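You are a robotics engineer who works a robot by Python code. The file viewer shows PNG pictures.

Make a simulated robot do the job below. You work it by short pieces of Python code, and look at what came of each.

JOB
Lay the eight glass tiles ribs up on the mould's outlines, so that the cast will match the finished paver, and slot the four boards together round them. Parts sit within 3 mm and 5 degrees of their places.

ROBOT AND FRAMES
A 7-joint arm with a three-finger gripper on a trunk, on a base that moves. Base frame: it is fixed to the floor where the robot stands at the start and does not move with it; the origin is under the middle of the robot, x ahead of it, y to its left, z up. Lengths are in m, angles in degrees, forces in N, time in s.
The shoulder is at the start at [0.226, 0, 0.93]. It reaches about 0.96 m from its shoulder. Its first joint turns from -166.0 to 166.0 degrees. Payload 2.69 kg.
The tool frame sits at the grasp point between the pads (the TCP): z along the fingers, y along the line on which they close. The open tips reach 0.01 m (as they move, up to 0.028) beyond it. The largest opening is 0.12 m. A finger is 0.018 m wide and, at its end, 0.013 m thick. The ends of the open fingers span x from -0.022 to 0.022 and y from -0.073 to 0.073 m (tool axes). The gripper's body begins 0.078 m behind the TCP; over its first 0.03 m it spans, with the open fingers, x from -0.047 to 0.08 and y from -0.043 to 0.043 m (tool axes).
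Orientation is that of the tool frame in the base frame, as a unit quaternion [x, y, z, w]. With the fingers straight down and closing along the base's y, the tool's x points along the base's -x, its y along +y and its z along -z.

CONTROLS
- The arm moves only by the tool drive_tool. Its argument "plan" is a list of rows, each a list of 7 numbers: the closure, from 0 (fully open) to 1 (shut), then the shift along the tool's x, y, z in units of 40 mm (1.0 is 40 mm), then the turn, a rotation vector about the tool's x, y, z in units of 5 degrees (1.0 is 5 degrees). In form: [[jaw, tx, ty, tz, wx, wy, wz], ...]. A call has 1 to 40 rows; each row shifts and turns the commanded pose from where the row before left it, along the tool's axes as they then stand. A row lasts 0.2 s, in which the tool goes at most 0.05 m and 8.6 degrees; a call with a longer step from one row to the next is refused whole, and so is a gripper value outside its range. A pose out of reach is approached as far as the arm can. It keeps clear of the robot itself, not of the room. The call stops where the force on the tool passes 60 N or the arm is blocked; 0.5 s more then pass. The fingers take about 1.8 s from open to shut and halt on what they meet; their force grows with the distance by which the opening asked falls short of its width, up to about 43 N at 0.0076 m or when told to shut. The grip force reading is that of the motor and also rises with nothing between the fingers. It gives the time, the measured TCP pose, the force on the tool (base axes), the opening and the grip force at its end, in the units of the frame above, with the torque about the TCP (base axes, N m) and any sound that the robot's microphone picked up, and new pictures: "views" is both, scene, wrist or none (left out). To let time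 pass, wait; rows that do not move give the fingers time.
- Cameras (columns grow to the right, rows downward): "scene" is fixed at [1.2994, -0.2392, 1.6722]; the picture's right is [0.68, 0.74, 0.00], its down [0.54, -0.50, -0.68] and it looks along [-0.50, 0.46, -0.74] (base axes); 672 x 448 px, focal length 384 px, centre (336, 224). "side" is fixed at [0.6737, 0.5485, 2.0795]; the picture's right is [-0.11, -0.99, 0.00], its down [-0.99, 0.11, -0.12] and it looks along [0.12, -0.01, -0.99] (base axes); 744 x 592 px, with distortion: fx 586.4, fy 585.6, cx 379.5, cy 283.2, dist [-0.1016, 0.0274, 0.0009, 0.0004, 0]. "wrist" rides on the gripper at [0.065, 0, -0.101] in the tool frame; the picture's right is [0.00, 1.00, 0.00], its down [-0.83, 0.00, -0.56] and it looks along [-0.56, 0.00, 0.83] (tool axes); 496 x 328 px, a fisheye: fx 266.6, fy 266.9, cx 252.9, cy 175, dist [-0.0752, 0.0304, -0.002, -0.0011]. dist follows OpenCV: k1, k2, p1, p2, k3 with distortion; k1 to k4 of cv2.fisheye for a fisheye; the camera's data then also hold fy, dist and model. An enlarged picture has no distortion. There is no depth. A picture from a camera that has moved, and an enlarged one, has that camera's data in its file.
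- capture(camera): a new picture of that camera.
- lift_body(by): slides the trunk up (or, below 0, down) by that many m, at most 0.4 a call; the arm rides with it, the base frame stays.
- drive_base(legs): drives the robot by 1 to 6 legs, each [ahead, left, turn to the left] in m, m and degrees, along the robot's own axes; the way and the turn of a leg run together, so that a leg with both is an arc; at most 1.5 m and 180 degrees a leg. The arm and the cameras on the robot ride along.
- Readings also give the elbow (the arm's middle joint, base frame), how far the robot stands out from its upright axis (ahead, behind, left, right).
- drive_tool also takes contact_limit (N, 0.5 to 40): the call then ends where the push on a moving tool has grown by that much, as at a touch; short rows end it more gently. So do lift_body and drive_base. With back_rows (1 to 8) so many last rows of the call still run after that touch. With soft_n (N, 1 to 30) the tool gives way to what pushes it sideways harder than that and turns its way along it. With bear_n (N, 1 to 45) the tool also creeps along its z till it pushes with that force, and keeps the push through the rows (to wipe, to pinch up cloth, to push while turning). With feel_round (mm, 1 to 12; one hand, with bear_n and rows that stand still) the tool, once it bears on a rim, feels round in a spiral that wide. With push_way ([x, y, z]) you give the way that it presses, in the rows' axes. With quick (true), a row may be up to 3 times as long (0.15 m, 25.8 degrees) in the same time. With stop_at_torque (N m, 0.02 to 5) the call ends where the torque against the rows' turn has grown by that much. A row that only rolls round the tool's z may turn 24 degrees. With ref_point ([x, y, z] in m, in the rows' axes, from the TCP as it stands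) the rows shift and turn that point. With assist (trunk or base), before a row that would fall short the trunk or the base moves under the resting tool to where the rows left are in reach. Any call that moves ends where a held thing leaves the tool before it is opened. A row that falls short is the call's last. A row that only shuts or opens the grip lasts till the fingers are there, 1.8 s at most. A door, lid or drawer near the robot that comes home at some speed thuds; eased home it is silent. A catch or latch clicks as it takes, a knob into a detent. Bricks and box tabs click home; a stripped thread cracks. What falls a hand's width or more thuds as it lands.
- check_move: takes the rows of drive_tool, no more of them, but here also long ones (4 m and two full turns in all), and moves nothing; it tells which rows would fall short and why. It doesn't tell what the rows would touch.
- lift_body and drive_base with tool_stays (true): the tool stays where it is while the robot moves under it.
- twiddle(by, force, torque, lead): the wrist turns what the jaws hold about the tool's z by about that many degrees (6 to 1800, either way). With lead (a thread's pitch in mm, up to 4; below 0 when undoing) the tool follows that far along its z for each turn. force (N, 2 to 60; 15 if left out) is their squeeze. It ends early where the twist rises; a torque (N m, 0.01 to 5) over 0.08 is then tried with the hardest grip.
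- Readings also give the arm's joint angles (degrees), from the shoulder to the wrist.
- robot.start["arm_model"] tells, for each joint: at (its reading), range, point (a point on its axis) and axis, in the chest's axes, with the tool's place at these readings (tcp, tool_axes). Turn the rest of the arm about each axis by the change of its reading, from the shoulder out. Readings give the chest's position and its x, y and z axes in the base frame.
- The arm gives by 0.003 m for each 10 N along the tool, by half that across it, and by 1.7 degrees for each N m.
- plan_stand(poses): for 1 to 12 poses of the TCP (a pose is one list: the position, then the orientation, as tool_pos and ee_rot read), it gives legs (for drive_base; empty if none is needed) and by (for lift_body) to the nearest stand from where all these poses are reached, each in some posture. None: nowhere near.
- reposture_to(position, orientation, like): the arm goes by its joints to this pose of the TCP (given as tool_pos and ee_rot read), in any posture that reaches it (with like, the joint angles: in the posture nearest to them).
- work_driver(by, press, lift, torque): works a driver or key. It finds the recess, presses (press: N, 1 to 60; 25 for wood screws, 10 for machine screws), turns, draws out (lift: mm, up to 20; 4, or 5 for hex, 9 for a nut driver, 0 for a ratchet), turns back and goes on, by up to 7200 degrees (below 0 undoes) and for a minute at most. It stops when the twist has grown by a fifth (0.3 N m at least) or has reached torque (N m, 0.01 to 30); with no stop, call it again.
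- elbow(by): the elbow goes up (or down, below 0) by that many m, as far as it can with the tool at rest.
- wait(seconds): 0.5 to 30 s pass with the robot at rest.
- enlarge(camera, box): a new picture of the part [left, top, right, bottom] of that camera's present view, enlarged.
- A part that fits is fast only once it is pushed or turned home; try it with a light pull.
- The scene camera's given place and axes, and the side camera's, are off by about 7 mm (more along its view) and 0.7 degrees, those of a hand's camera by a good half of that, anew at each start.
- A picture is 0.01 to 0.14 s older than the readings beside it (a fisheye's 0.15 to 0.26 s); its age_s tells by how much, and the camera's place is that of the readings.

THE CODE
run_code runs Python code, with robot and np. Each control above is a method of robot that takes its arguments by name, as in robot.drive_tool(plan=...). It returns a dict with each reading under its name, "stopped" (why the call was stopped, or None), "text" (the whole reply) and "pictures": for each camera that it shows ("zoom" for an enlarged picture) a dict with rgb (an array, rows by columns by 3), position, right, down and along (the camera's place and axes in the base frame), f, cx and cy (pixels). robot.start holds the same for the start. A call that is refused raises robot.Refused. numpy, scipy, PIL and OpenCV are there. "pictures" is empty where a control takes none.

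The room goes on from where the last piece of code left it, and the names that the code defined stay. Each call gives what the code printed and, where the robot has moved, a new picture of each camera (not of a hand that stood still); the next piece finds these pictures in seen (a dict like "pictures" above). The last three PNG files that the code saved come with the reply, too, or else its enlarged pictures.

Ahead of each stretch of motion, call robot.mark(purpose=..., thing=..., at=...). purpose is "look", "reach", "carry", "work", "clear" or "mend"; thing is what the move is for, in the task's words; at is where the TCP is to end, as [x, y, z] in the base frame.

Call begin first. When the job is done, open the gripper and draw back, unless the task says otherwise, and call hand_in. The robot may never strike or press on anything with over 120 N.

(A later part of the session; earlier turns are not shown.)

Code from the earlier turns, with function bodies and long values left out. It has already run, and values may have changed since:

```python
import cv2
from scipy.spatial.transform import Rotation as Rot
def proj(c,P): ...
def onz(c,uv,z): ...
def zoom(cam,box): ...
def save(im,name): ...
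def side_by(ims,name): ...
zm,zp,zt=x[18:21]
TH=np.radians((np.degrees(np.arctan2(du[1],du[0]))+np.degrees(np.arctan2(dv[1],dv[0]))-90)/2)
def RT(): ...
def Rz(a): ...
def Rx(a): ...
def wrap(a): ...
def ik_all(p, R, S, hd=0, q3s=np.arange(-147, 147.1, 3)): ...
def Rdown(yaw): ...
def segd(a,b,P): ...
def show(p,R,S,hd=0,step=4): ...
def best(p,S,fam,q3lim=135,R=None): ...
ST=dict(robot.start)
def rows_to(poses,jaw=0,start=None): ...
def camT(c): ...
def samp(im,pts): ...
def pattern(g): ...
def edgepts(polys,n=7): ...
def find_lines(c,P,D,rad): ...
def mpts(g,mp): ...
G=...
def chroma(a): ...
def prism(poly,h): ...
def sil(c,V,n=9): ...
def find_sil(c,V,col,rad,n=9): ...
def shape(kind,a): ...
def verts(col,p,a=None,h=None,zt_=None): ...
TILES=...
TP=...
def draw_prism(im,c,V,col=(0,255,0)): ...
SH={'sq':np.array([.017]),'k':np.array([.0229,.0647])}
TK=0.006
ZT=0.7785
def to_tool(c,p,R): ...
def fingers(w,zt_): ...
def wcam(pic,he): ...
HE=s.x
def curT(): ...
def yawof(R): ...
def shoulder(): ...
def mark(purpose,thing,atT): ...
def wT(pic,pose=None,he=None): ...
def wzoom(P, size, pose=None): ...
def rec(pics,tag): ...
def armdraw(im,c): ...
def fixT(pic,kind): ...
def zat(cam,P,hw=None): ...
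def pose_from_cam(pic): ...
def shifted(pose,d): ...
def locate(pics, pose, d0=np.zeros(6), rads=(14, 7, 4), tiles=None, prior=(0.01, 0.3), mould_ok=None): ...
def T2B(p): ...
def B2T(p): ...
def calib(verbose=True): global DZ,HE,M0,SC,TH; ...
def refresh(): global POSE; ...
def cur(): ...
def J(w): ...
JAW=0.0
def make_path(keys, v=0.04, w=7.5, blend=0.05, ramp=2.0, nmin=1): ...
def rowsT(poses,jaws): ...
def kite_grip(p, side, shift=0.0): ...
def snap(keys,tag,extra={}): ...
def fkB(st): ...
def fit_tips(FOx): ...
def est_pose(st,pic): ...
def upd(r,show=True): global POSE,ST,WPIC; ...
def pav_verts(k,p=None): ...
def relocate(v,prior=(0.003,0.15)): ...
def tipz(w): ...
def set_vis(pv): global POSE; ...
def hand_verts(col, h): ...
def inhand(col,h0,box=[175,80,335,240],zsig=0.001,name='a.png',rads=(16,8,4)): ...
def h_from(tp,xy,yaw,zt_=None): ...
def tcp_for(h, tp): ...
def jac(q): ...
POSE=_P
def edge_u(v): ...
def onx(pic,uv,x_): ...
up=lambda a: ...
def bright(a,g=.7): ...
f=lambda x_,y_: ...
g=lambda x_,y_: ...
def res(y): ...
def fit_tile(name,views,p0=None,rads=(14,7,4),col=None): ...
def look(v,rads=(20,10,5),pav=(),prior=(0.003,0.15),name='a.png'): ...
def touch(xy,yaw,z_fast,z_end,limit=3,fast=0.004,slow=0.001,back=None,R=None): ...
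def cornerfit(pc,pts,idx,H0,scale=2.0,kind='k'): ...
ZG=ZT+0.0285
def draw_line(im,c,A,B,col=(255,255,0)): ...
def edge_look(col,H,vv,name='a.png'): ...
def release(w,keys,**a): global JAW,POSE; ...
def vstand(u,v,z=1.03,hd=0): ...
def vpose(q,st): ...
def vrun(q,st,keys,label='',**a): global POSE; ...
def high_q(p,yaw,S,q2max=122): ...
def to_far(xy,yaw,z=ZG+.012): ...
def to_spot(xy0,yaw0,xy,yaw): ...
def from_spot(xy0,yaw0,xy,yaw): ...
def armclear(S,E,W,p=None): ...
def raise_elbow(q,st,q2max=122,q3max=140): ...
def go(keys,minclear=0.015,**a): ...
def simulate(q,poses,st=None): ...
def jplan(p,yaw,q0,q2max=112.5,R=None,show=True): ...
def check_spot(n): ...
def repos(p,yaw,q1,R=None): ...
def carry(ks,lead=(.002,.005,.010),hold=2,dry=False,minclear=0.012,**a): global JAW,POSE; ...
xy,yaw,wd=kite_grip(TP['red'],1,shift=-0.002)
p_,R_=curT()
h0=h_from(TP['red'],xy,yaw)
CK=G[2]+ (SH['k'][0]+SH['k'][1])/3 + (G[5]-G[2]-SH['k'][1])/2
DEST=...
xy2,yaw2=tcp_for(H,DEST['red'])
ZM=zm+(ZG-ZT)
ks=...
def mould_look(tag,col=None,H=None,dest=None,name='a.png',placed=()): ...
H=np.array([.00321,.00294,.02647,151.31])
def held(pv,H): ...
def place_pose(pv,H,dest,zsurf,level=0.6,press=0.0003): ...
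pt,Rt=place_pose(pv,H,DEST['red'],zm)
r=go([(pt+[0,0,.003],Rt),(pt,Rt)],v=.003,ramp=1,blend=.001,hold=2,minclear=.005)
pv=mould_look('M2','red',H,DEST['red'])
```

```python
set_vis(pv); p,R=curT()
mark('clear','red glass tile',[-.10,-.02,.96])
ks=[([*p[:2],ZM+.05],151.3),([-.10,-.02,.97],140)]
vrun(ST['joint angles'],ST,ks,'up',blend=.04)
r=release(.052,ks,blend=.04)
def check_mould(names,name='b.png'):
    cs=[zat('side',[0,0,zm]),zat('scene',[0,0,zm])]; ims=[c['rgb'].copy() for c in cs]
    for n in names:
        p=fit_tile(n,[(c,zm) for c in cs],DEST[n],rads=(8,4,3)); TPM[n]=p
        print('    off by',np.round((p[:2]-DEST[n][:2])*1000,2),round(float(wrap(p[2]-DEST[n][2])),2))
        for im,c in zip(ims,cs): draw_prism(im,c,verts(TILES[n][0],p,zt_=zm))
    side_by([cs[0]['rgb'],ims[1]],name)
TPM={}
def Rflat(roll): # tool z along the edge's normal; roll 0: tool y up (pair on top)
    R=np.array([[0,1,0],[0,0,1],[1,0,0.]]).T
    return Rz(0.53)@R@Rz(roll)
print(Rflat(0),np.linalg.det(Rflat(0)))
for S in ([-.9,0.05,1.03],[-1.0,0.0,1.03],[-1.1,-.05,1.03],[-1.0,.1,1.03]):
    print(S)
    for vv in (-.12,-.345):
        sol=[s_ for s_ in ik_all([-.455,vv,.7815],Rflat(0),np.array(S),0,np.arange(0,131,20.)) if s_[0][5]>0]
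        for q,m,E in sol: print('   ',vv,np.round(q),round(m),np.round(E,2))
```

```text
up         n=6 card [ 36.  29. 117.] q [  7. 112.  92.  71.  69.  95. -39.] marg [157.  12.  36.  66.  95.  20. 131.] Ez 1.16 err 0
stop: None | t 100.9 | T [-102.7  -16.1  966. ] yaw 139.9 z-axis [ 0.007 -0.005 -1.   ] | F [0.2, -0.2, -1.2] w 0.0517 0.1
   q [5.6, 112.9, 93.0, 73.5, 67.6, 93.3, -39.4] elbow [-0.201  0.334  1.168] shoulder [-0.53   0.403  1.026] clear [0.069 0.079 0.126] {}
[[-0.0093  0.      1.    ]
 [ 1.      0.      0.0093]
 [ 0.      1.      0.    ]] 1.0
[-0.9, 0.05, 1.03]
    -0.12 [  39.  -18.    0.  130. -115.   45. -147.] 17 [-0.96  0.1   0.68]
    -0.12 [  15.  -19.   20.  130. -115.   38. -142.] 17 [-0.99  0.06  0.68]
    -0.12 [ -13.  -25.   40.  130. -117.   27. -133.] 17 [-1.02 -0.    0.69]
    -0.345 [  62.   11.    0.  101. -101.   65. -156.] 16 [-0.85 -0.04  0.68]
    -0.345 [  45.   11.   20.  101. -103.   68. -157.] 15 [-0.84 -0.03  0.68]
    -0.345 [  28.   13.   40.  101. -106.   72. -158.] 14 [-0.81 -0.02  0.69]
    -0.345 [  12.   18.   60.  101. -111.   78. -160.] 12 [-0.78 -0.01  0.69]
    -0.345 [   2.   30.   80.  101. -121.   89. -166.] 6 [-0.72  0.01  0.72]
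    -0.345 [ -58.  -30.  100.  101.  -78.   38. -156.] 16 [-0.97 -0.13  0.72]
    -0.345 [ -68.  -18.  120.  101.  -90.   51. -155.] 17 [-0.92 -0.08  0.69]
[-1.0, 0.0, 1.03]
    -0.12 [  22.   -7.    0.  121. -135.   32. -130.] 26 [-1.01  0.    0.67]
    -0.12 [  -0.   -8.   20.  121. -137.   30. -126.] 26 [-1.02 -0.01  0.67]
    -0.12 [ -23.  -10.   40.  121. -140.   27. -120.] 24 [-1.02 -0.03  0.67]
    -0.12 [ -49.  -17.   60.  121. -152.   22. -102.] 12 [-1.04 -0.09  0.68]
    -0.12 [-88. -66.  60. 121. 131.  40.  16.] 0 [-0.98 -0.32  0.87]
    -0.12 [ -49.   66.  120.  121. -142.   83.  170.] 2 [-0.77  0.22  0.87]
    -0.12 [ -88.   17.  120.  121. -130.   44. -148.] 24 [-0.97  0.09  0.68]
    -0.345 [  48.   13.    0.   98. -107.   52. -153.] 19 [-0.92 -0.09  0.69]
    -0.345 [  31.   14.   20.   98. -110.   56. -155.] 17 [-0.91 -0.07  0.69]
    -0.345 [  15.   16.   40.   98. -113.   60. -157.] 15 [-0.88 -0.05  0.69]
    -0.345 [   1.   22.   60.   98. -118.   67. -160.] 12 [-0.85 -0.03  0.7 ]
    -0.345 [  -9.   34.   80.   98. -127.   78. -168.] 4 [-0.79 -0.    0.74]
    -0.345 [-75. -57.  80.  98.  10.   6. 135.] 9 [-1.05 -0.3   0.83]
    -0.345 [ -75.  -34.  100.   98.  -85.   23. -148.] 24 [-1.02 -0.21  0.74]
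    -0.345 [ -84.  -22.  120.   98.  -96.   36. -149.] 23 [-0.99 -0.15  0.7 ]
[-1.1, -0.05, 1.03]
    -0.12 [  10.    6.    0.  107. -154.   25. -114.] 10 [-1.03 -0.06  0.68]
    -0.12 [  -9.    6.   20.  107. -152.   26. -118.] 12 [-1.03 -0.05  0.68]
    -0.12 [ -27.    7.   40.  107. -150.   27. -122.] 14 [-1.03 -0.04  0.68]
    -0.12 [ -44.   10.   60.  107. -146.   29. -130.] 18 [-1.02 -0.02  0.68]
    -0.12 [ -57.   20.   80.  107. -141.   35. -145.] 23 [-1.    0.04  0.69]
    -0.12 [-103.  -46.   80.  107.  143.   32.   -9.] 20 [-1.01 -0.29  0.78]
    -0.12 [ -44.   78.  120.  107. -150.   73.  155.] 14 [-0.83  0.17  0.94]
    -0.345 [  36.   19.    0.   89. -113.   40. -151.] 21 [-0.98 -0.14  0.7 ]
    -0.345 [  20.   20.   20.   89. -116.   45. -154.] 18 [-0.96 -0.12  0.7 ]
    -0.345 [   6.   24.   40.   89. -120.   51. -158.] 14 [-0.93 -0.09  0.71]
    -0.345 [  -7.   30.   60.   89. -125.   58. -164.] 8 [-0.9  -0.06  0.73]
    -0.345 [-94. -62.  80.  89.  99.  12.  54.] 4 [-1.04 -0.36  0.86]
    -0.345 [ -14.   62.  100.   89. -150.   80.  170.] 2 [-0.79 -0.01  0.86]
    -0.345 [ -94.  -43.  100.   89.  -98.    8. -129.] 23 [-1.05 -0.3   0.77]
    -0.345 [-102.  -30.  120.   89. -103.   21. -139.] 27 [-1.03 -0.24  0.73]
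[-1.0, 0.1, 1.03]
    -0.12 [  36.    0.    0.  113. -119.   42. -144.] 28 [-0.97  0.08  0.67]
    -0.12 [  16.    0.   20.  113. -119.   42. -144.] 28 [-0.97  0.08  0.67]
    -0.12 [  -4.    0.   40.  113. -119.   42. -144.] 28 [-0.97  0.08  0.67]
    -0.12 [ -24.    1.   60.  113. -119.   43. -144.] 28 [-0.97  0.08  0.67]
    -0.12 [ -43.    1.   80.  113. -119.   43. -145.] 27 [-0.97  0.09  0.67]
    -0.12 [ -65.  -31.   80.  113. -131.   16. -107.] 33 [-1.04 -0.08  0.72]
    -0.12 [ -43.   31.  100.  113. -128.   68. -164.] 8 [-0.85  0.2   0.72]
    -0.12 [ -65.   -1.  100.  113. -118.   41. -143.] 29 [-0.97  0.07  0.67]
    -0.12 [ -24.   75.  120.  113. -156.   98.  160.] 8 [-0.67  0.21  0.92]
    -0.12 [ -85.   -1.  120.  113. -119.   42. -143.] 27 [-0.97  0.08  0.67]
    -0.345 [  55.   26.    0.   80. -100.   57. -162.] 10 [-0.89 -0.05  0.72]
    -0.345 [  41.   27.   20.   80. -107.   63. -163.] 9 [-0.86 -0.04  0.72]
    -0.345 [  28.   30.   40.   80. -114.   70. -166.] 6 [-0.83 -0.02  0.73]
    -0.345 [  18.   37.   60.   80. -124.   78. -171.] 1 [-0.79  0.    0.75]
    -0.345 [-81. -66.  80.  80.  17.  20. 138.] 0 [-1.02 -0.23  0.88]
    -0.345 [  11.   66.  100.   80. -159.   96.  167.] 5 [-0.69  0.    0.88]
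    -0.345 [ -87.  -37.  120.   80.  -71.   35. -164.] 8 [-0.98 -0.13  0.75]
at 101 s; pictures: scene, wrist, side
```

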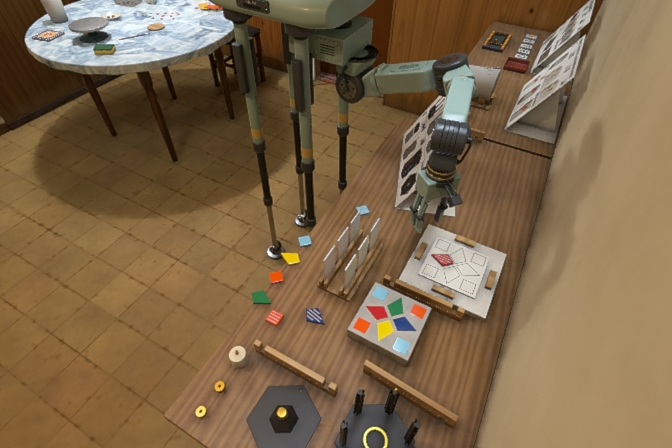

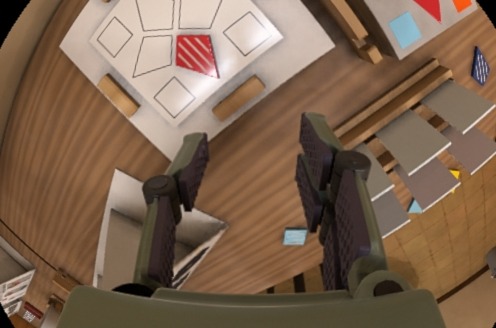

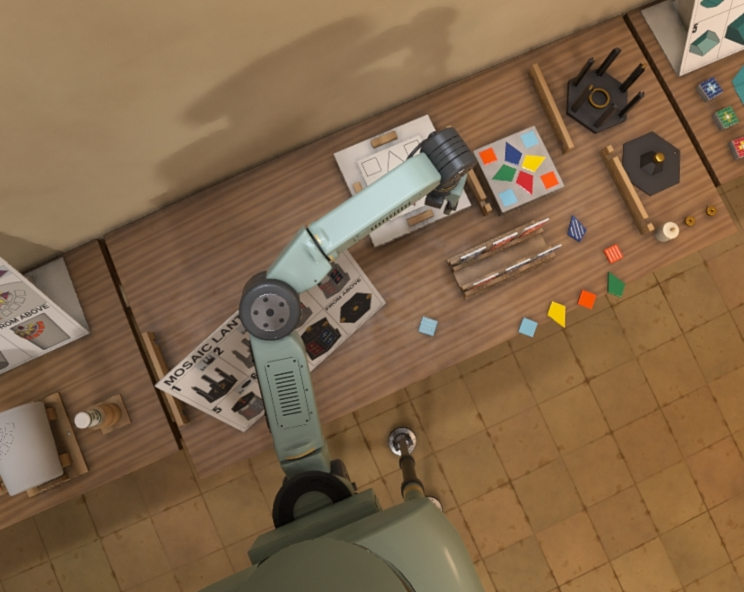

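```python
check_mould(['red'])
q0=np.array(ST['joint angles']); best_=[]
for us in (-1.0,-1.08,-1.16,-1.24):
  for v0 in (-.4,-.3,-.2,-.1,0):
    S=np.array([us,v0,1.027]); 
    for q3 in (0,30,60,90,105,120,130):
        rowsq=[]
        for vv in (-.12,-.345):
            sol=[s_ for s_ in ik_all([-.455,vv,.7815],Rflat(0),S,0,[q3]) if s_[0][5]<0 and s_[0][1]>-10]
            if not sol: break
            rowsq.append(max(sol,key=lambda s_:s_[0][1]))
        if len(rowsq)<2: continue
        Q=np.array([s_[0] for s_ in rowsq]); q7b=np.where(Q[:,6]>0,Q[:,6]-180,Q[:,6]+180)
        m=min(min(s_[1] for s_ in rowsq),(172-abs(q7b)).min())
        if m>18 and abs(Q[:,5]).min()>20 and abs(Q[0]-Q[1]).max()<60: best_.append((np.abs(Q[0,:6]-q0[:6]).sum(),us,v0,q3,round(m),np.round(Q),np.round([s_[2] for s_ in rowsq],2)))
for b in sorted(best_,key=lambda b:b[0])[:14]: print(round(b[0]),b[1:5],b[5].tolist(),b[6].tolist())
```

```text
red [-34.    0.5] 179.5 26 0.39
    off by [0.53 0.54] -0.48
260 (-1.24, -0.4, 105, 21) [[-57.0, 73.0, 105.0, 58.0, 83.0, -22.0, -77.0], [-47.0, 71.0, 105.0, 78.0, 39.0, -40.0, -29.0]] [[-1.03, -0.13, 0.92], [-0.99, -0.18, 0.9]]
260 (-1.24, -0.4, 120, 27) [[-54.0, 81.0, 120.0, 58.0, 71.0, -30.0, -81.0], [-42.0, 83.0, 120.0, 78.0, 34.0, -48.0, -44.0]] [[-1.01, -0.13, 0.96], [-0.96, -0.18, 0.97]]
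265 (-1.24, -0.3, 120, 27) [[-51.0, 83.0, 120.0, 71.0, 49.0, -37.0, -58.0], [-32.0, 83.0, 120.0, 78.0, 25.0, -56.0, -38.0]] [[-0.99, -0.04, 0.96], [-0.92, -0.14, 0.97]]
266 (-1.16, -0.4, 120, 27) [[-68.0, 83.0, 120.0, 80.0, 65.0, -34.0, -67.0], [-53.0, 82.0, 120.0, 96.0, 35.0, -55.0, -36.0]] [[-1.0, -0.08, 0.97], [-0.92, -0.14, 0.96]]
281 (-1.24, -0.2, 120, 27) [[-44.0, 83.0, 120.0, 77.0, 36.0, -46.0, -46.0], [-19.0, 83.0, 120.0, 73.0, 17.0, -61.0, -36.0]] [[-0.96, 0.03, 0.97], [-0.89, -0.11, 0.96]]
288 (-1.24, 0, 120, 25) [[-23.0, 83.0, 120.0, 75.0, 19.0, -60.0, -36.0], [12.0, 79.0, 120.0, 44.0, 3.0, -60.0, -33.0]] [[-0.9, 0.11, 0.97], [-0.9, -0.1, 0.94]]
290 (-1.24, -0.1, 120, 26) [[-35.0, 83.0, 120.0, 78.0, 27.0, -54.0, -39.0], [-5.0, 82.0, 120.0, 63.0, 10.0, -63.0, -34.0]] [[-0.93, 0.08, 0.97], [-0.88, -0.1, 0.96]]
298 (-1.16, -0.3, 120, 24) [[-64.0, 83.0, 120.0, 90.0, 48.0, -42.0, -48.0], [-41.0, 82.0, 120.0, 97.0, 27.0, -65.0, -32.0]] [[-0.98, 0.0, 0.96], [-0.87, -0.09, 0.96]]
317 (-1.16, -0.2, 120, 23) [[-56.0, 82.0, 120.0, 96.0, 37.0, -52.0, -37.0], [-27.0, 83.0, 120.0, 92.0, 20.0, -73.0, -31.0]] [[-0.93, 0.08, 0.96], [-0.83, -0.07, 0.96]]
324 (-1.16, 0, 120, 23) [[-31.0, 82.0, 120.0, 94.0, 22.0, -71.0, -31.0], [4.0, 83.0, 120.0, 69.0, 4.0, -77.0, -32.0]] [[-0.84, 0.15, 0.96], [-0.81, -0.06, 0.96]]
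326 (-1.16, -0.1, 120, 23) [[-44.0, 82.0, 120.0, 97.0, 29.0, -63.0, -32.0], [-12.0, 83.0, 120.0, 83.0, 12.0, -77.0, -31.0]] [[-0.89, 0.13, 0.96], [-0.81, -0.06, 0.97]]
391 (-1.16, -0.1, 0, 25) [[3.0, 14.0, 0.0, 97.0, 9.0, -21.0, 82.0], [28.0, 23.0, 0.0, 83.0, 62.0, -33.0, 33.0]] [[-1.04, -0.11, 0.69], [-1.0, -0.18, 0.71]]
415 (-1.16, -0.2, 30, 30) [[-34.0, 17.0, 30.0, 96.0, -13.0, -20.0, 94.0], [-6.0, 19.0, 30.0, 92.0, 46.0, -32.0, 38.0]] [[-1.04, -0.14, 0.69], [-1.01, -0.2, 0.7]]
418 (-1.08, -0.1, 30, 23) [[-26.0, 2.0, 30.0, 112.0, 11.0, -24.0, 79.0], [7.0, 14.0, 30.0, 99.0, 59.0, -44.0, 31.0]] [[-1.03, -0.1, 0.67], [-0.96, -0.13, 0.69]]
at 101 s; pictures: b.png
```

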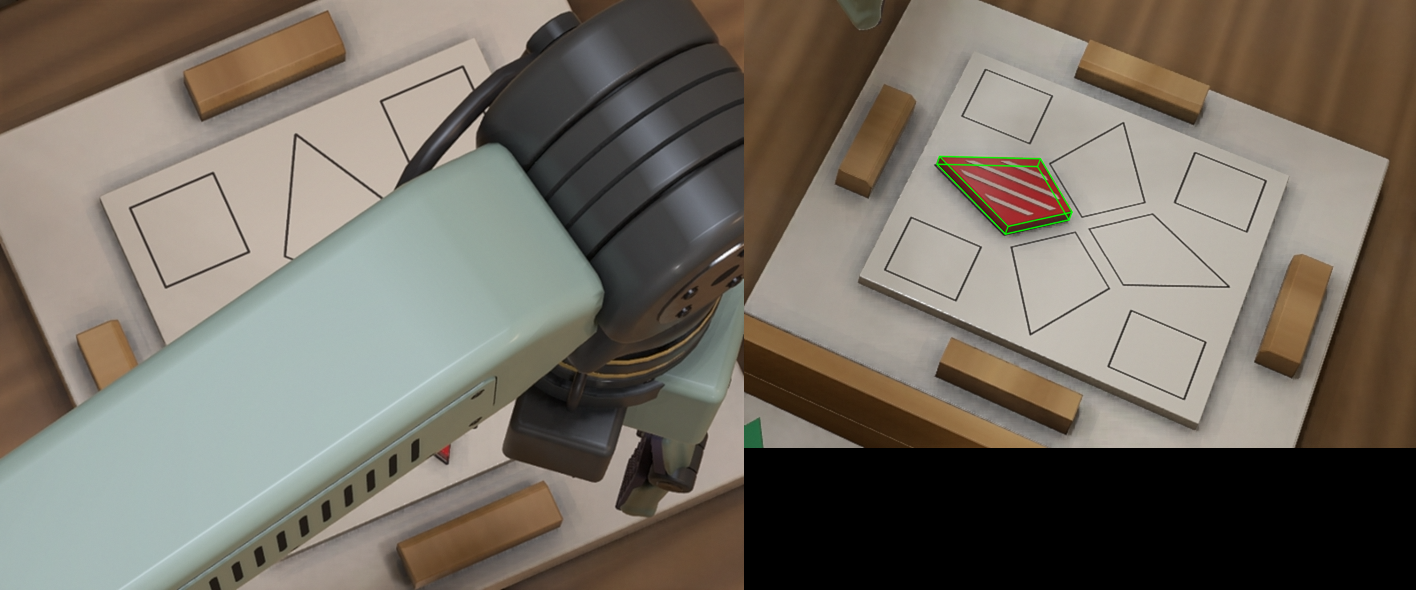

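```python
SF=np.array([-1.12,0.03,1.026]); stF=vstand(*SF)
Cs=fixT(robot.capture(camera='scene')['pictures']['scene'],'c'); im=Cs['rgb'].copy()
for z in (0,.75):
    for t in np.radians(np.arange(0,360,4)):
        u,v_=proj(Cs,[SF[0]-.226+.306*np.cos(t),SF[1]+.306*np.sin(t),z])[0]; cv2.circle(im,(int(u),int(v_)),1,(0,255,0) if z==0 else (255,255,0),-1)
save(im,'a.png'); print('round table',onz(Cs,[(170,62),(120,74),(60,66),(225,35)],.75))
def flip_pose(n,back=0.0,dz=0.0,roll=0):
    vv=TP[n][1]; return np.array([edge_u(vv)-0.0035-0.0272-back,vv,ZT+.003+dz]),Rflat(roll)
p1,R1=flip_pose('lb2',.03)
sol=[s_ for s_ in ik_all(p1,R1,SF,0,[120]) if s_[0][5]<0]; q=max(sol,key=lambda s_:s_[0][1])[0]; qF=q.copy(); print(np.round(q))
# joint-linear path from the present posture
for a in np.linspace(0,1,9):
    qq=q0*(1-a)+q*a; pp,RR=vpose(qq,stF); print(np.round(B2T(pp),3),np.round((RT().T@RR)[:,2],2))
roll=0
for n in ('lb2','yellow','orange2','green'):
    q=vrun(q,stF,[flip_pose(n,.035,0,roll),flip_pose(n,0,0,roll)],n)
    sg=1 if roll==0 else -1
    q=vrun(q,stF,[flip_pose(n,0,.03,roll),flip_pose(n,0,.035,roll+sg*90),flip_pose(n,0,.03,roll+sg*180),flip_pose(n,0,0,roll+sg*180),flip_pose(n,.035,0,roll+sg*180)],' roll',w=20); roll+=sg*180
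```

```text
round table [[-1.7068  0.5826  0.75  ]
 [-1.8201  0.3597  0.75  ]
 [-2.1516  0.2635  0.75  ]
 [-1.6935  1.0017  0.75  ]]
[-32.  80. 120. 106.  23. -82. -26.]
[-0.69  -0.387  0.966] [ 0.01 -0.01 -1.  ]
[-0.68  -0.43   0.915] [-0.07 -0.31 -0.95]
[-0.664 -0.463  0.887] [-0.08 -0.59 -0.8 ]
[-0.634 -0.477  0.878] [ 0.   -0.81 -0.59]
[-0.589 -0.464  0.876] [ 0.19 -0.92 -0.35]
[-0.537 -0.419  0.87 ] [ 0.45 -0.88 -0.15]
[-0.492 -0.341  0.852] [ 0.72 -0.69 -0.03]
[-0.469 -0.237  0.821] [ 0.93 -0.38  0.02]
[-0.484 -0.121  0.781] [1.   0.01 0.  ]
lb2        n=2 card [473. 465. 277.] q [-30.  80. 119. 101.  22. -79. -26.] marg [133.  44.  27.  43. 141.  34. 146.] Ez 0.95 err 0
 roll      n=14 card [474. 465. 277.] q [-20.  96. 135. 107.  10. -89. 136.] marg [133.  22.  12.  40. 143.  26.  36.] Ez 1.04 err 0
yellow     n=5 card [496. 494. 306.] q [-11.  92. 131.  95.   5. -85. 139.] marg [145.  29.  13.  41. 155.  25.  33.] Ez 1.02 err 0
 roll      n=14 card [470. 480. 340.] q [-31.  42.  90. 101.  44. -67.   8.] marg [133.  30.  17.  46. 120.  30.  32.] Ez 0.76 err 0
orange2    n=5 card [536. 540. 366.] q [-13.  47.  81.  86.  42. -69.   4.] marg [135.  77.  58.  47. 120.  44. 164.] Ez 0.78 err 0
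 roll      n=14 card [479. 489. 407.] q [ -3.  88. 125.  92.   3. -91. 145.] marg [150.  35.  22.  55. 123.  24.  27.] Ez 0.99 err 0
green      n=5 card [503. 513. 431.] q [  8.  84. 122.  74.   0. -84. 147.] marg [156.  36.  22.  56. 161.  24.  24.] Ez 0.97 err 0
 roll      n=14 card [503. 513. 475.] q [ -0.  49.  80.  80.  41. -76.   2.] marg [157.  37.  25.  67. 123.  31.  24.] Ez 0.80 err 0
at 101 s; pictures: a.png
```

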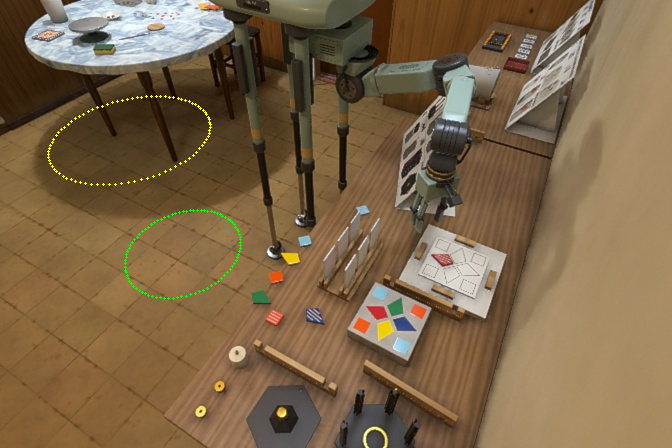

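```python
p1,R1=flip_pose('green',.075,.01)
def flat_q(p,R,S,hd,q3=120):
    sol=[s_ for s_ in ik_all(p,R,S,hd,[q3]) if s_[0][5]<0]; return max(sol,key=lambda s_:s_[0][1])[0]
q=flat_q(p1,R1,SF,0); print(np.round(q))
for a in np.linspace(0,1,9):
    qq=q0*(1-a)+q*a; pp,RR=vpose(qq,stF); print(np.round(B2T(pp),3),np.round((RT().T@RR)[:,2],2))
mark('reach','green glass tile',flip_pose('green')[0])
def drive_to(u,v):
    S=shoulder(); hd=np.degrees(np.arctan2(ST['chest axes'][0][1],ST['chest axes'][0][0])-TH); d=Rz(-hd)@(np.array([u,v,S[2]])-S); print('leg',d,hd)
    return upd(robot.drive_base(legs=[[float(d[0]),float(d[1]),0]]))
r=drive_to(*SF[:2])
```

```text
[  6.  85. 120.  88.   2. -96. -30.]
[-0.69  -0.387  0.966] [ 0.01 -0.01 -1.  ]
[-0.71  -0.472  0.929] [-0.11 -0.36 -0.93]
[-0.718 -0.545  0.92 ] [-0.15 -0.66 -0.74]
[-0.703 -0.594  0.927] [-0.08 -0.87 -0.48]
[-0.661 -0.612  0.931] [ 0.13 -0.96 -0.24]
[-0.604 -0.593  0.919] [ 0.42 -0.91 -0.07]
[-0.55  -0.537  0.885] [ 0.71 -0.7   0.  ]
[-0.52  -0.45   0.838] [ 0.93 -0.38  0.01]
[-0.527 -0.346  0.791] [1.   0.01 0.  ]
leg [-0.5876 -0.3766  0.    ] -0.3700067982507071
stop: None | t 105.0 | T [-701.  -388.4  966.1] yaw 140.1 z-axis [ 0.008 -0.005 -1.   ] | F [0.1, -0.6, 0.2] w 0.0517 0.0
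   q [5.6, 112.9, 93.0, 73.5, 67.6, 93.3, -39.4] elbow [-0.799 -0.041  1.166] shoulder [-1.13   0.029  1.026] clear [0.633 0.643 0.67 ] {}
at 105 s; pictures: scene, wrist, side
```

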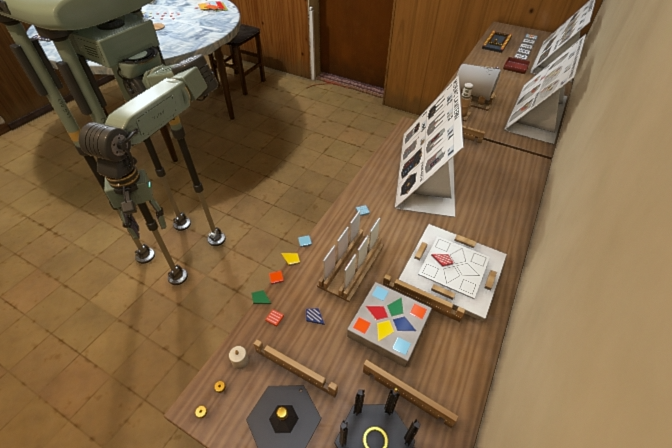

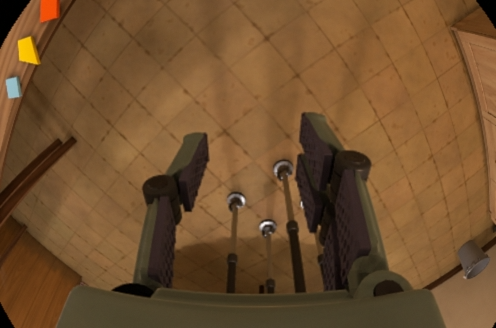

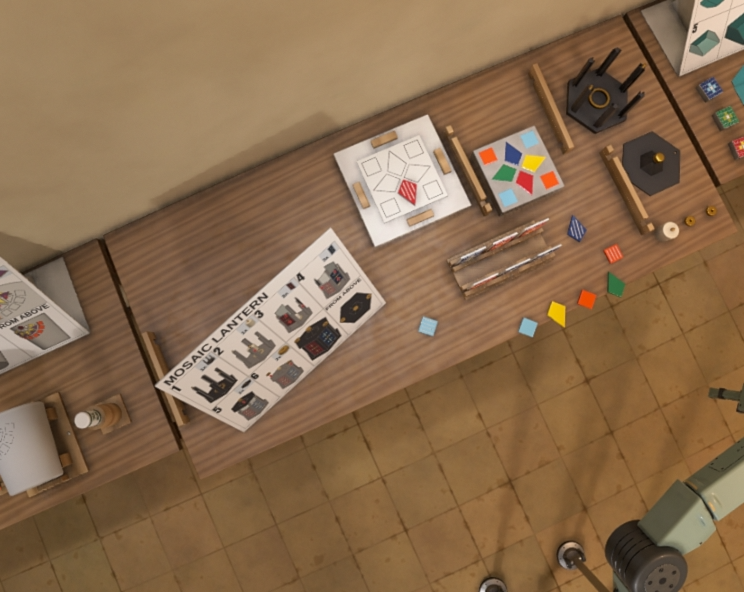

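```python
def heading(): return np.degrees(np.arctan2(ST['chest axes'][0][1],ST['chest axes'][0][0])-TH)
for n in ('green',): check_spot(n)
p1,R1=flip_pose('green',.075,.005)
q=flat_q(p1,R1,shoulder(),heading()); print(np.round(q))
r=repos(p1,0,q,R=R1)
```

```text
green [-415.4 -344.5] 0.9 74 1.08
   inside the edge by 8.2
[  5.  84. 120.  86.   2. -94. -30.]
stop: None | t 109.8 | T [-529.7 -344.9  785.8] yaw 45.5 z-axis [1.    0.006 0.001] | F [0.8, 0.2, -0.5] w 0.0517 0.0
   q [3.4, 81.2, 116.8, 86.5, 6.1, -94.0, -27.0] elbow [-0.778 -0.023  0.951] shoulder [-1.131  0.028  1.026] clear [0.519 0.529 0.507] {}
at 110 s; pictures: scene, wrist, side, b.png
```

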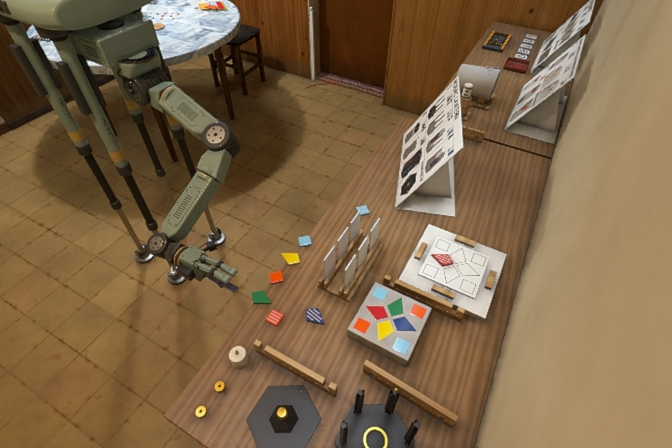

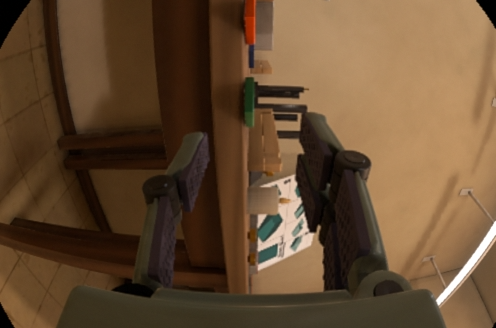

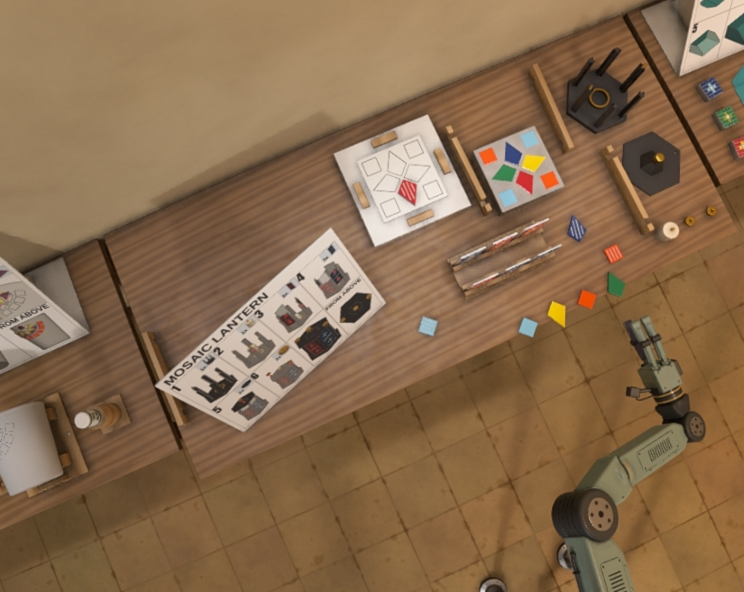

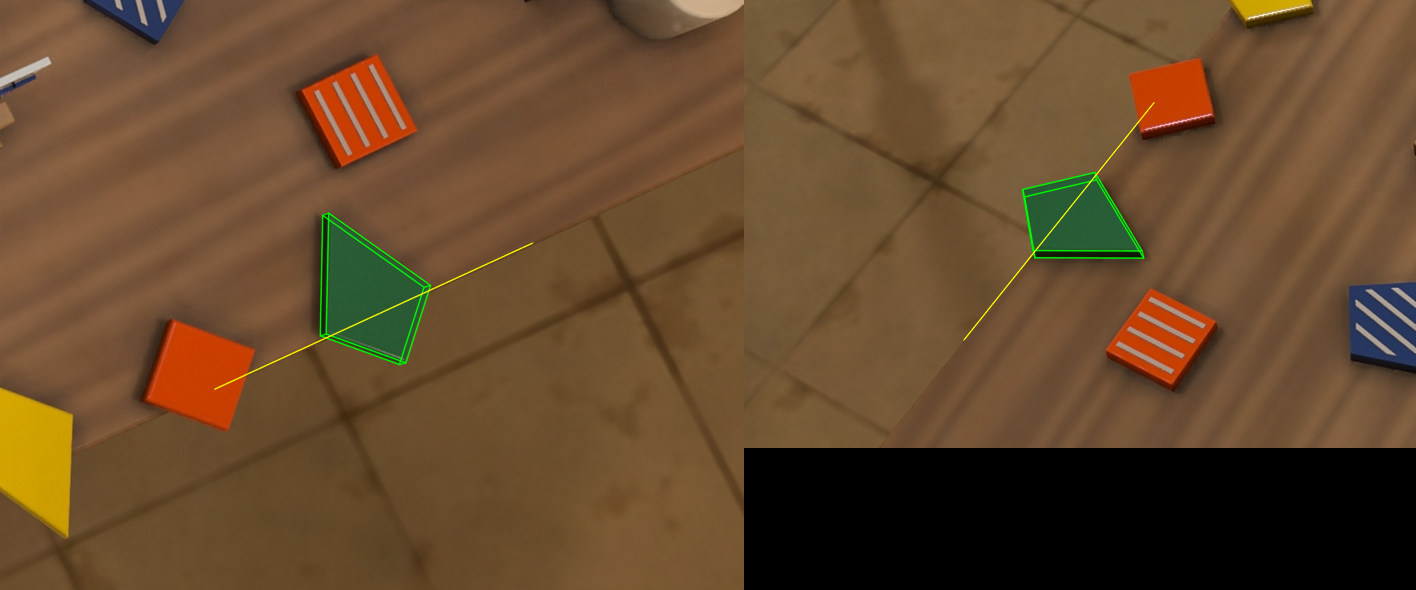

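```python
def flat_look(n,name='a.png',pose=None):
    pose=pose or curT(); p,R=pose; w=ST['gripper_width']; vv=TP[n][1]
    pic=zoom('wrist',[200,80,320,200]); c=wT(pic,pose); im=bright(pic['rgb']); V=verts(TILES[n][0],TP[n])
    draw_prism(im,c,V); draw_line(im,c,[edge_u(vv-.1),vv-.1,ZT],[edge_u(vv+.08),vv+.08,ZT])
    for F_ in fingers(w,tipz(w)): draw_prism(im,c,F_@R.T+p,(0,200,255))
    cs=zat('side',[edge_u(vv)-.01,vv,ZT],31); i2=cs['rgb'].copy(); draw_prism(i2,cs,V); draw_line(i2,cs,[edge_u(vv-.05),vv-.05,ZT],[edge_u(vv+.05),vv+.05,ZT])
    for F_ in fingers(w,tipz(w)):
        W_=F_@R.T+p
        if W_[:,2].mean()>p[2]: draw_prism(i2,cs,W_,(0,200,255))
    side_by([bright(pic['rgb']),im,i2],name); return pic,cs
pa,Ra=flip_pose('green',.010)
r=go([(pa,Ra,J(.022))],v=.015,hold=2)
pic,cs=flat_look('green')
```

```text
stop: None | t 112.1 | T [-465.2 -343.9  781.7] yaw 105.9 z-axis [1.    0.011 0.002] | F [1.2, 0.3, -0.6] w 0.0216 0.2
   q [5.0, 80.5, 116.3, 74.1, 6.1, -83.6, -27.8] elbow [-0.784 -0.034  0.95 ] shoulder [-1.131  0.028  1.026] clear [0.527 0.537 0.478] {}
   9 rows, err [-0.9  0.6  0.2] [ 0.03 -0.12  0.08] mean F [0.25, 0.1, -0.38]
at 112 s; pictures: scene, wrist, side, a.png
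```

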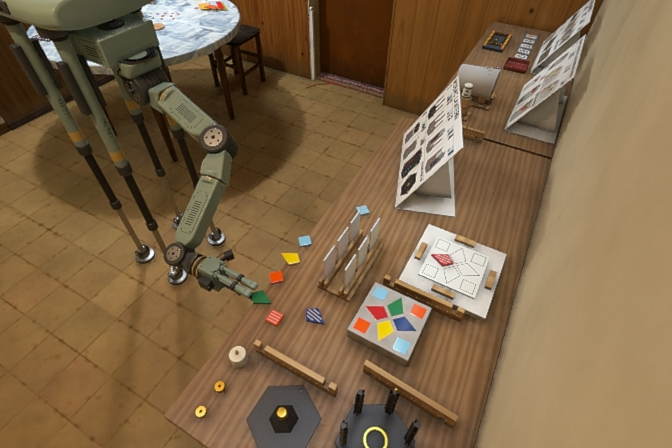

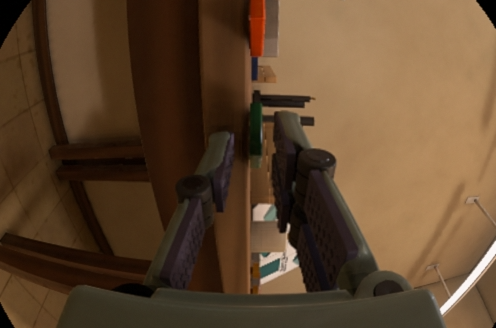

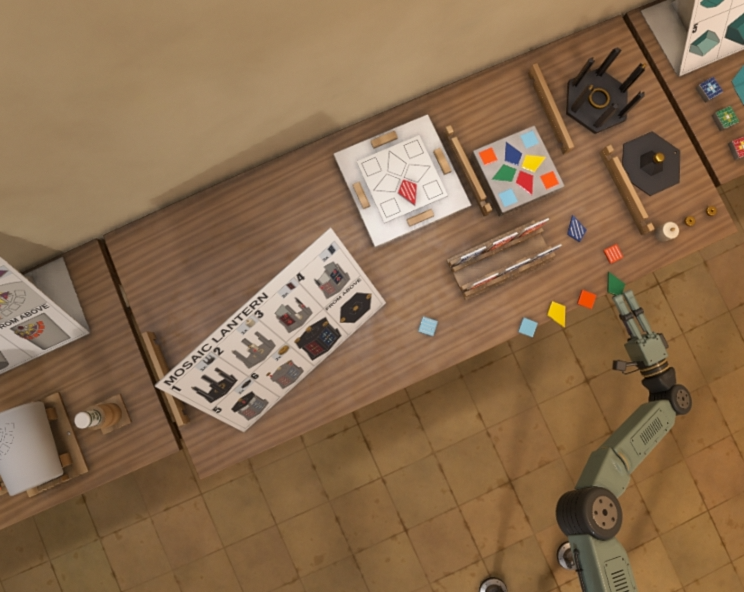

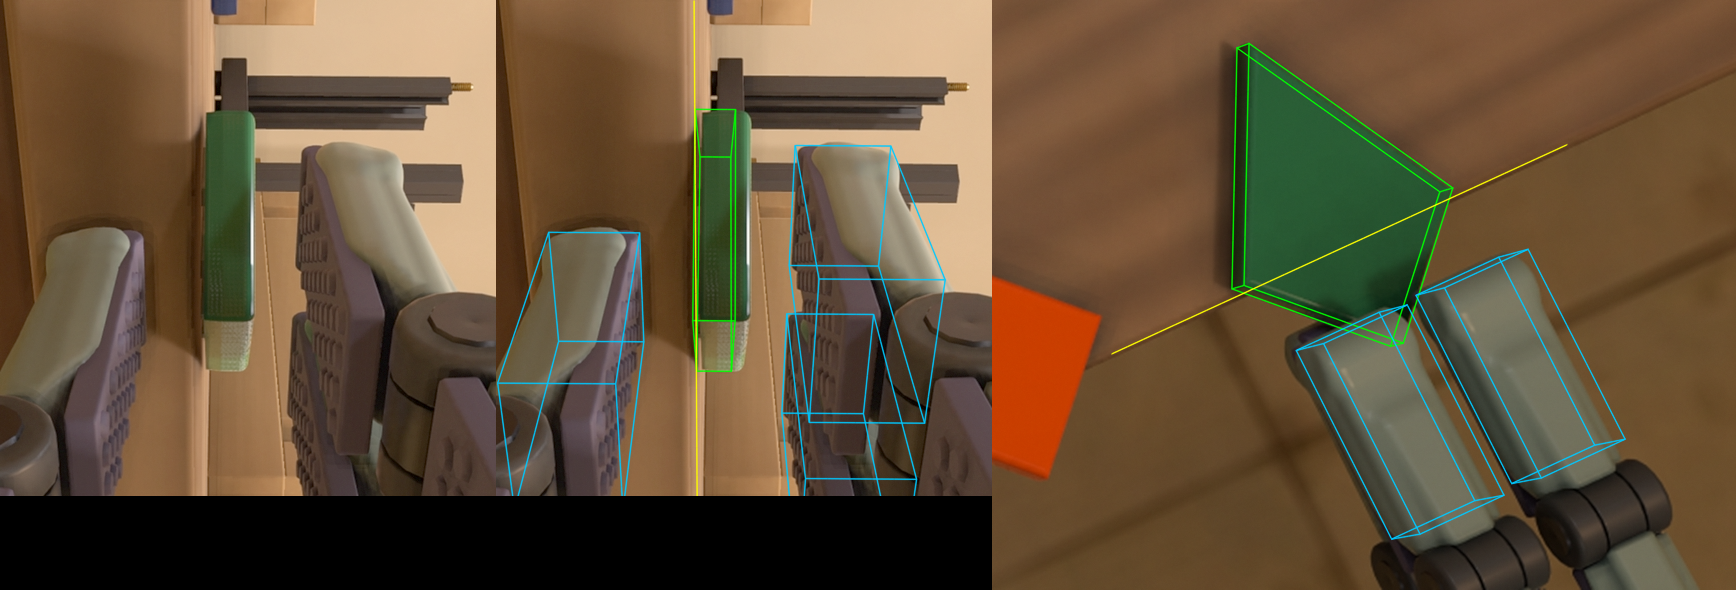

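```python
p,R=curT(); OFF=np.array([0,.0018,-.0010])   # true minus believed, level hand
set_vis((p+OFF,R))
pa,Ra=flip_pose('green',0.0)
r=go([(pa,Ra)],v=.005,ramp=1,hold=1,then_jaw=J(.003),trust=1.0)
pic,cs=flat_look('green')
```

```text
stop: None | t 114.3 | T [-453.8 -346.2  783.2] yaw 89.3 z-axis [1.    0.011 0.002] | F [0.0, 0.4, -0.3] w 0.0077 33.1
   q [5.8, 80.2, 115.7, 71.3, 6.1, -81.6, -27.6] elbow [-0.782 -0.041  0.949] shoulder [-1.131  0.028  1.026] clear [0.527 0.537 0.476] {}
   7 rows, err [ 0.5 -1.7  1.7] [-0.   -0.14  0.08] mean F [0.28, -0.11, 0.32]
at 114 s; pictures: scene, wrist, side, a.png
```

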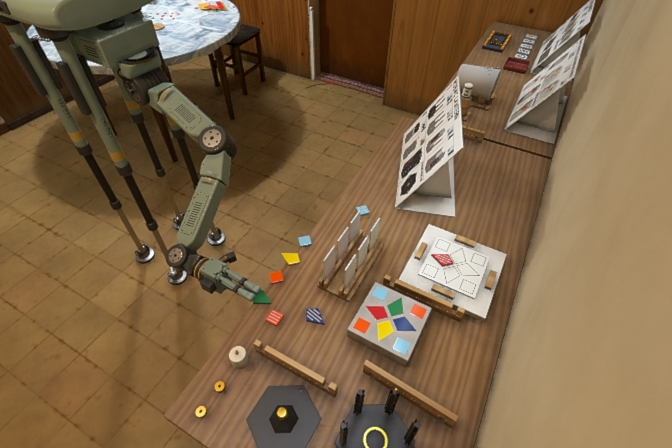

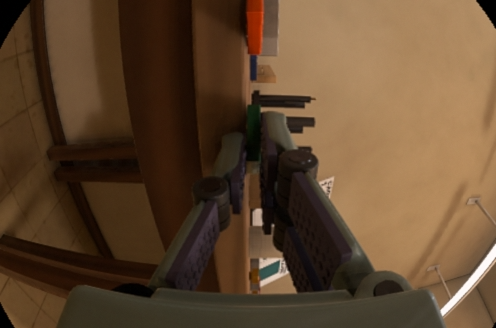

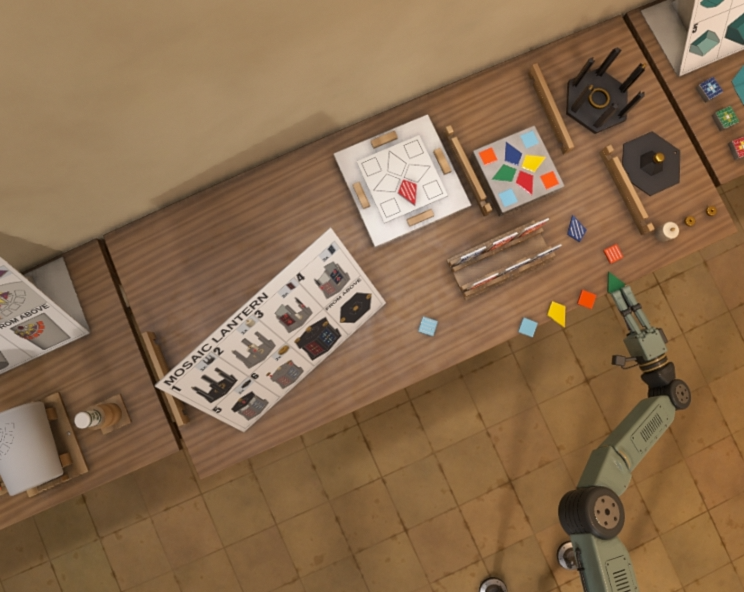

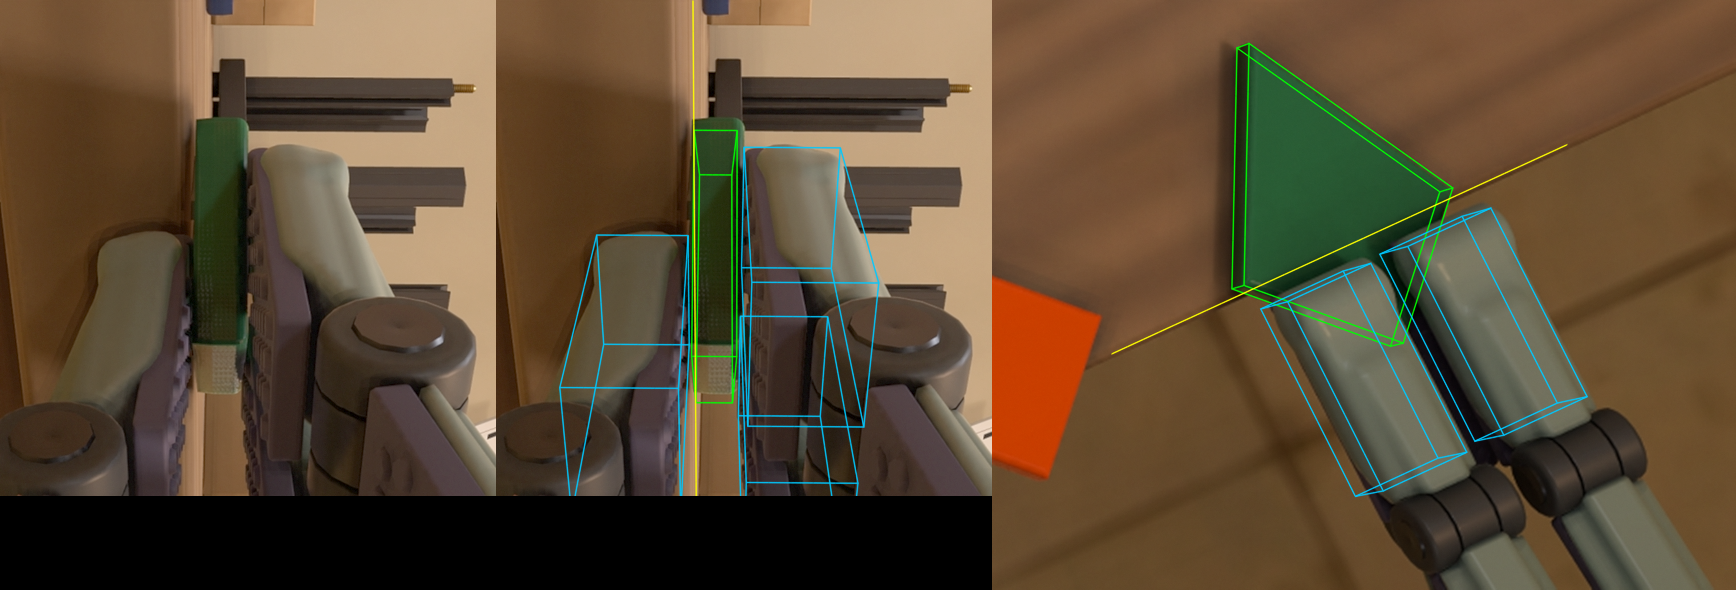

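```python
def roll_poses(p,roll0,sg,end_dz=0.002):
    seq=[(.003,0),(.011,3),(.022,11),(.031,19.4)]+[(.031,19.4+141.2*(i+1)/7) for i in range(7)]+[(.022,169),(.011,177),(.005,180),(end_dz,180)]
    return [(p+[0,0,h],Rflat(roll0+sg*a)) for h,a in seq]
def do_roll(p,roll0,sg,hold=2,end_dz=0.002):
    global POSE
    set_vis((p,Rflat(roll0))); poses=roll_poses(p,roll0,sg,end_dz); rows=[[r_[0]]+list(np.round(r_[1:],6)+0.0) for r_ in rowsT(poses,[JAW]*len(poses))]+[[JAW,0,0,0,0,0,0]]*hold
    rows=[[float(a) for a in r_] for r_ in rows]
    ck=robot.check_move(plan=rows)['text']
    if 'every row' not in ck: print(ck); return None
    r=robot.drive_tool(plan=rows); upd(r); print('   err',np.round((curT()[0]-poses[-1][0])*1000,1),np.round(np.degrees(Rot.from_matrix(curT()[1]@poses[-1][1].T).as_rotvec()),2),r.get('mean force')); return r
mark('work','green glass tile',pa)
r=do_roll(pa,0,1)
if r: pic,cs=flat_look('green')
```

```text
stop: None | t 117.8 | T [-453.5 -344.9  784.8] yaw 97.9 z-axis [ 1.     0.014 -0.004] | F [0.7, -0.3, 1.2] w 0.0077 34.5
   q [11.3, 89.7, 129.8, 71.9, -7.8, -81.4, 142.0] elbow [-0.783 -0.07   0.999] shoulder [-1.13   0.029  1.024] clear [0.554 0.561 0.475] {}
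   err [ 0.8 -0.3  1.3] [-0.03  0.22  0.28] [0.25, -0.07, -0.54]
at 118 s; pictures: scene, wrist, side, a.png
```

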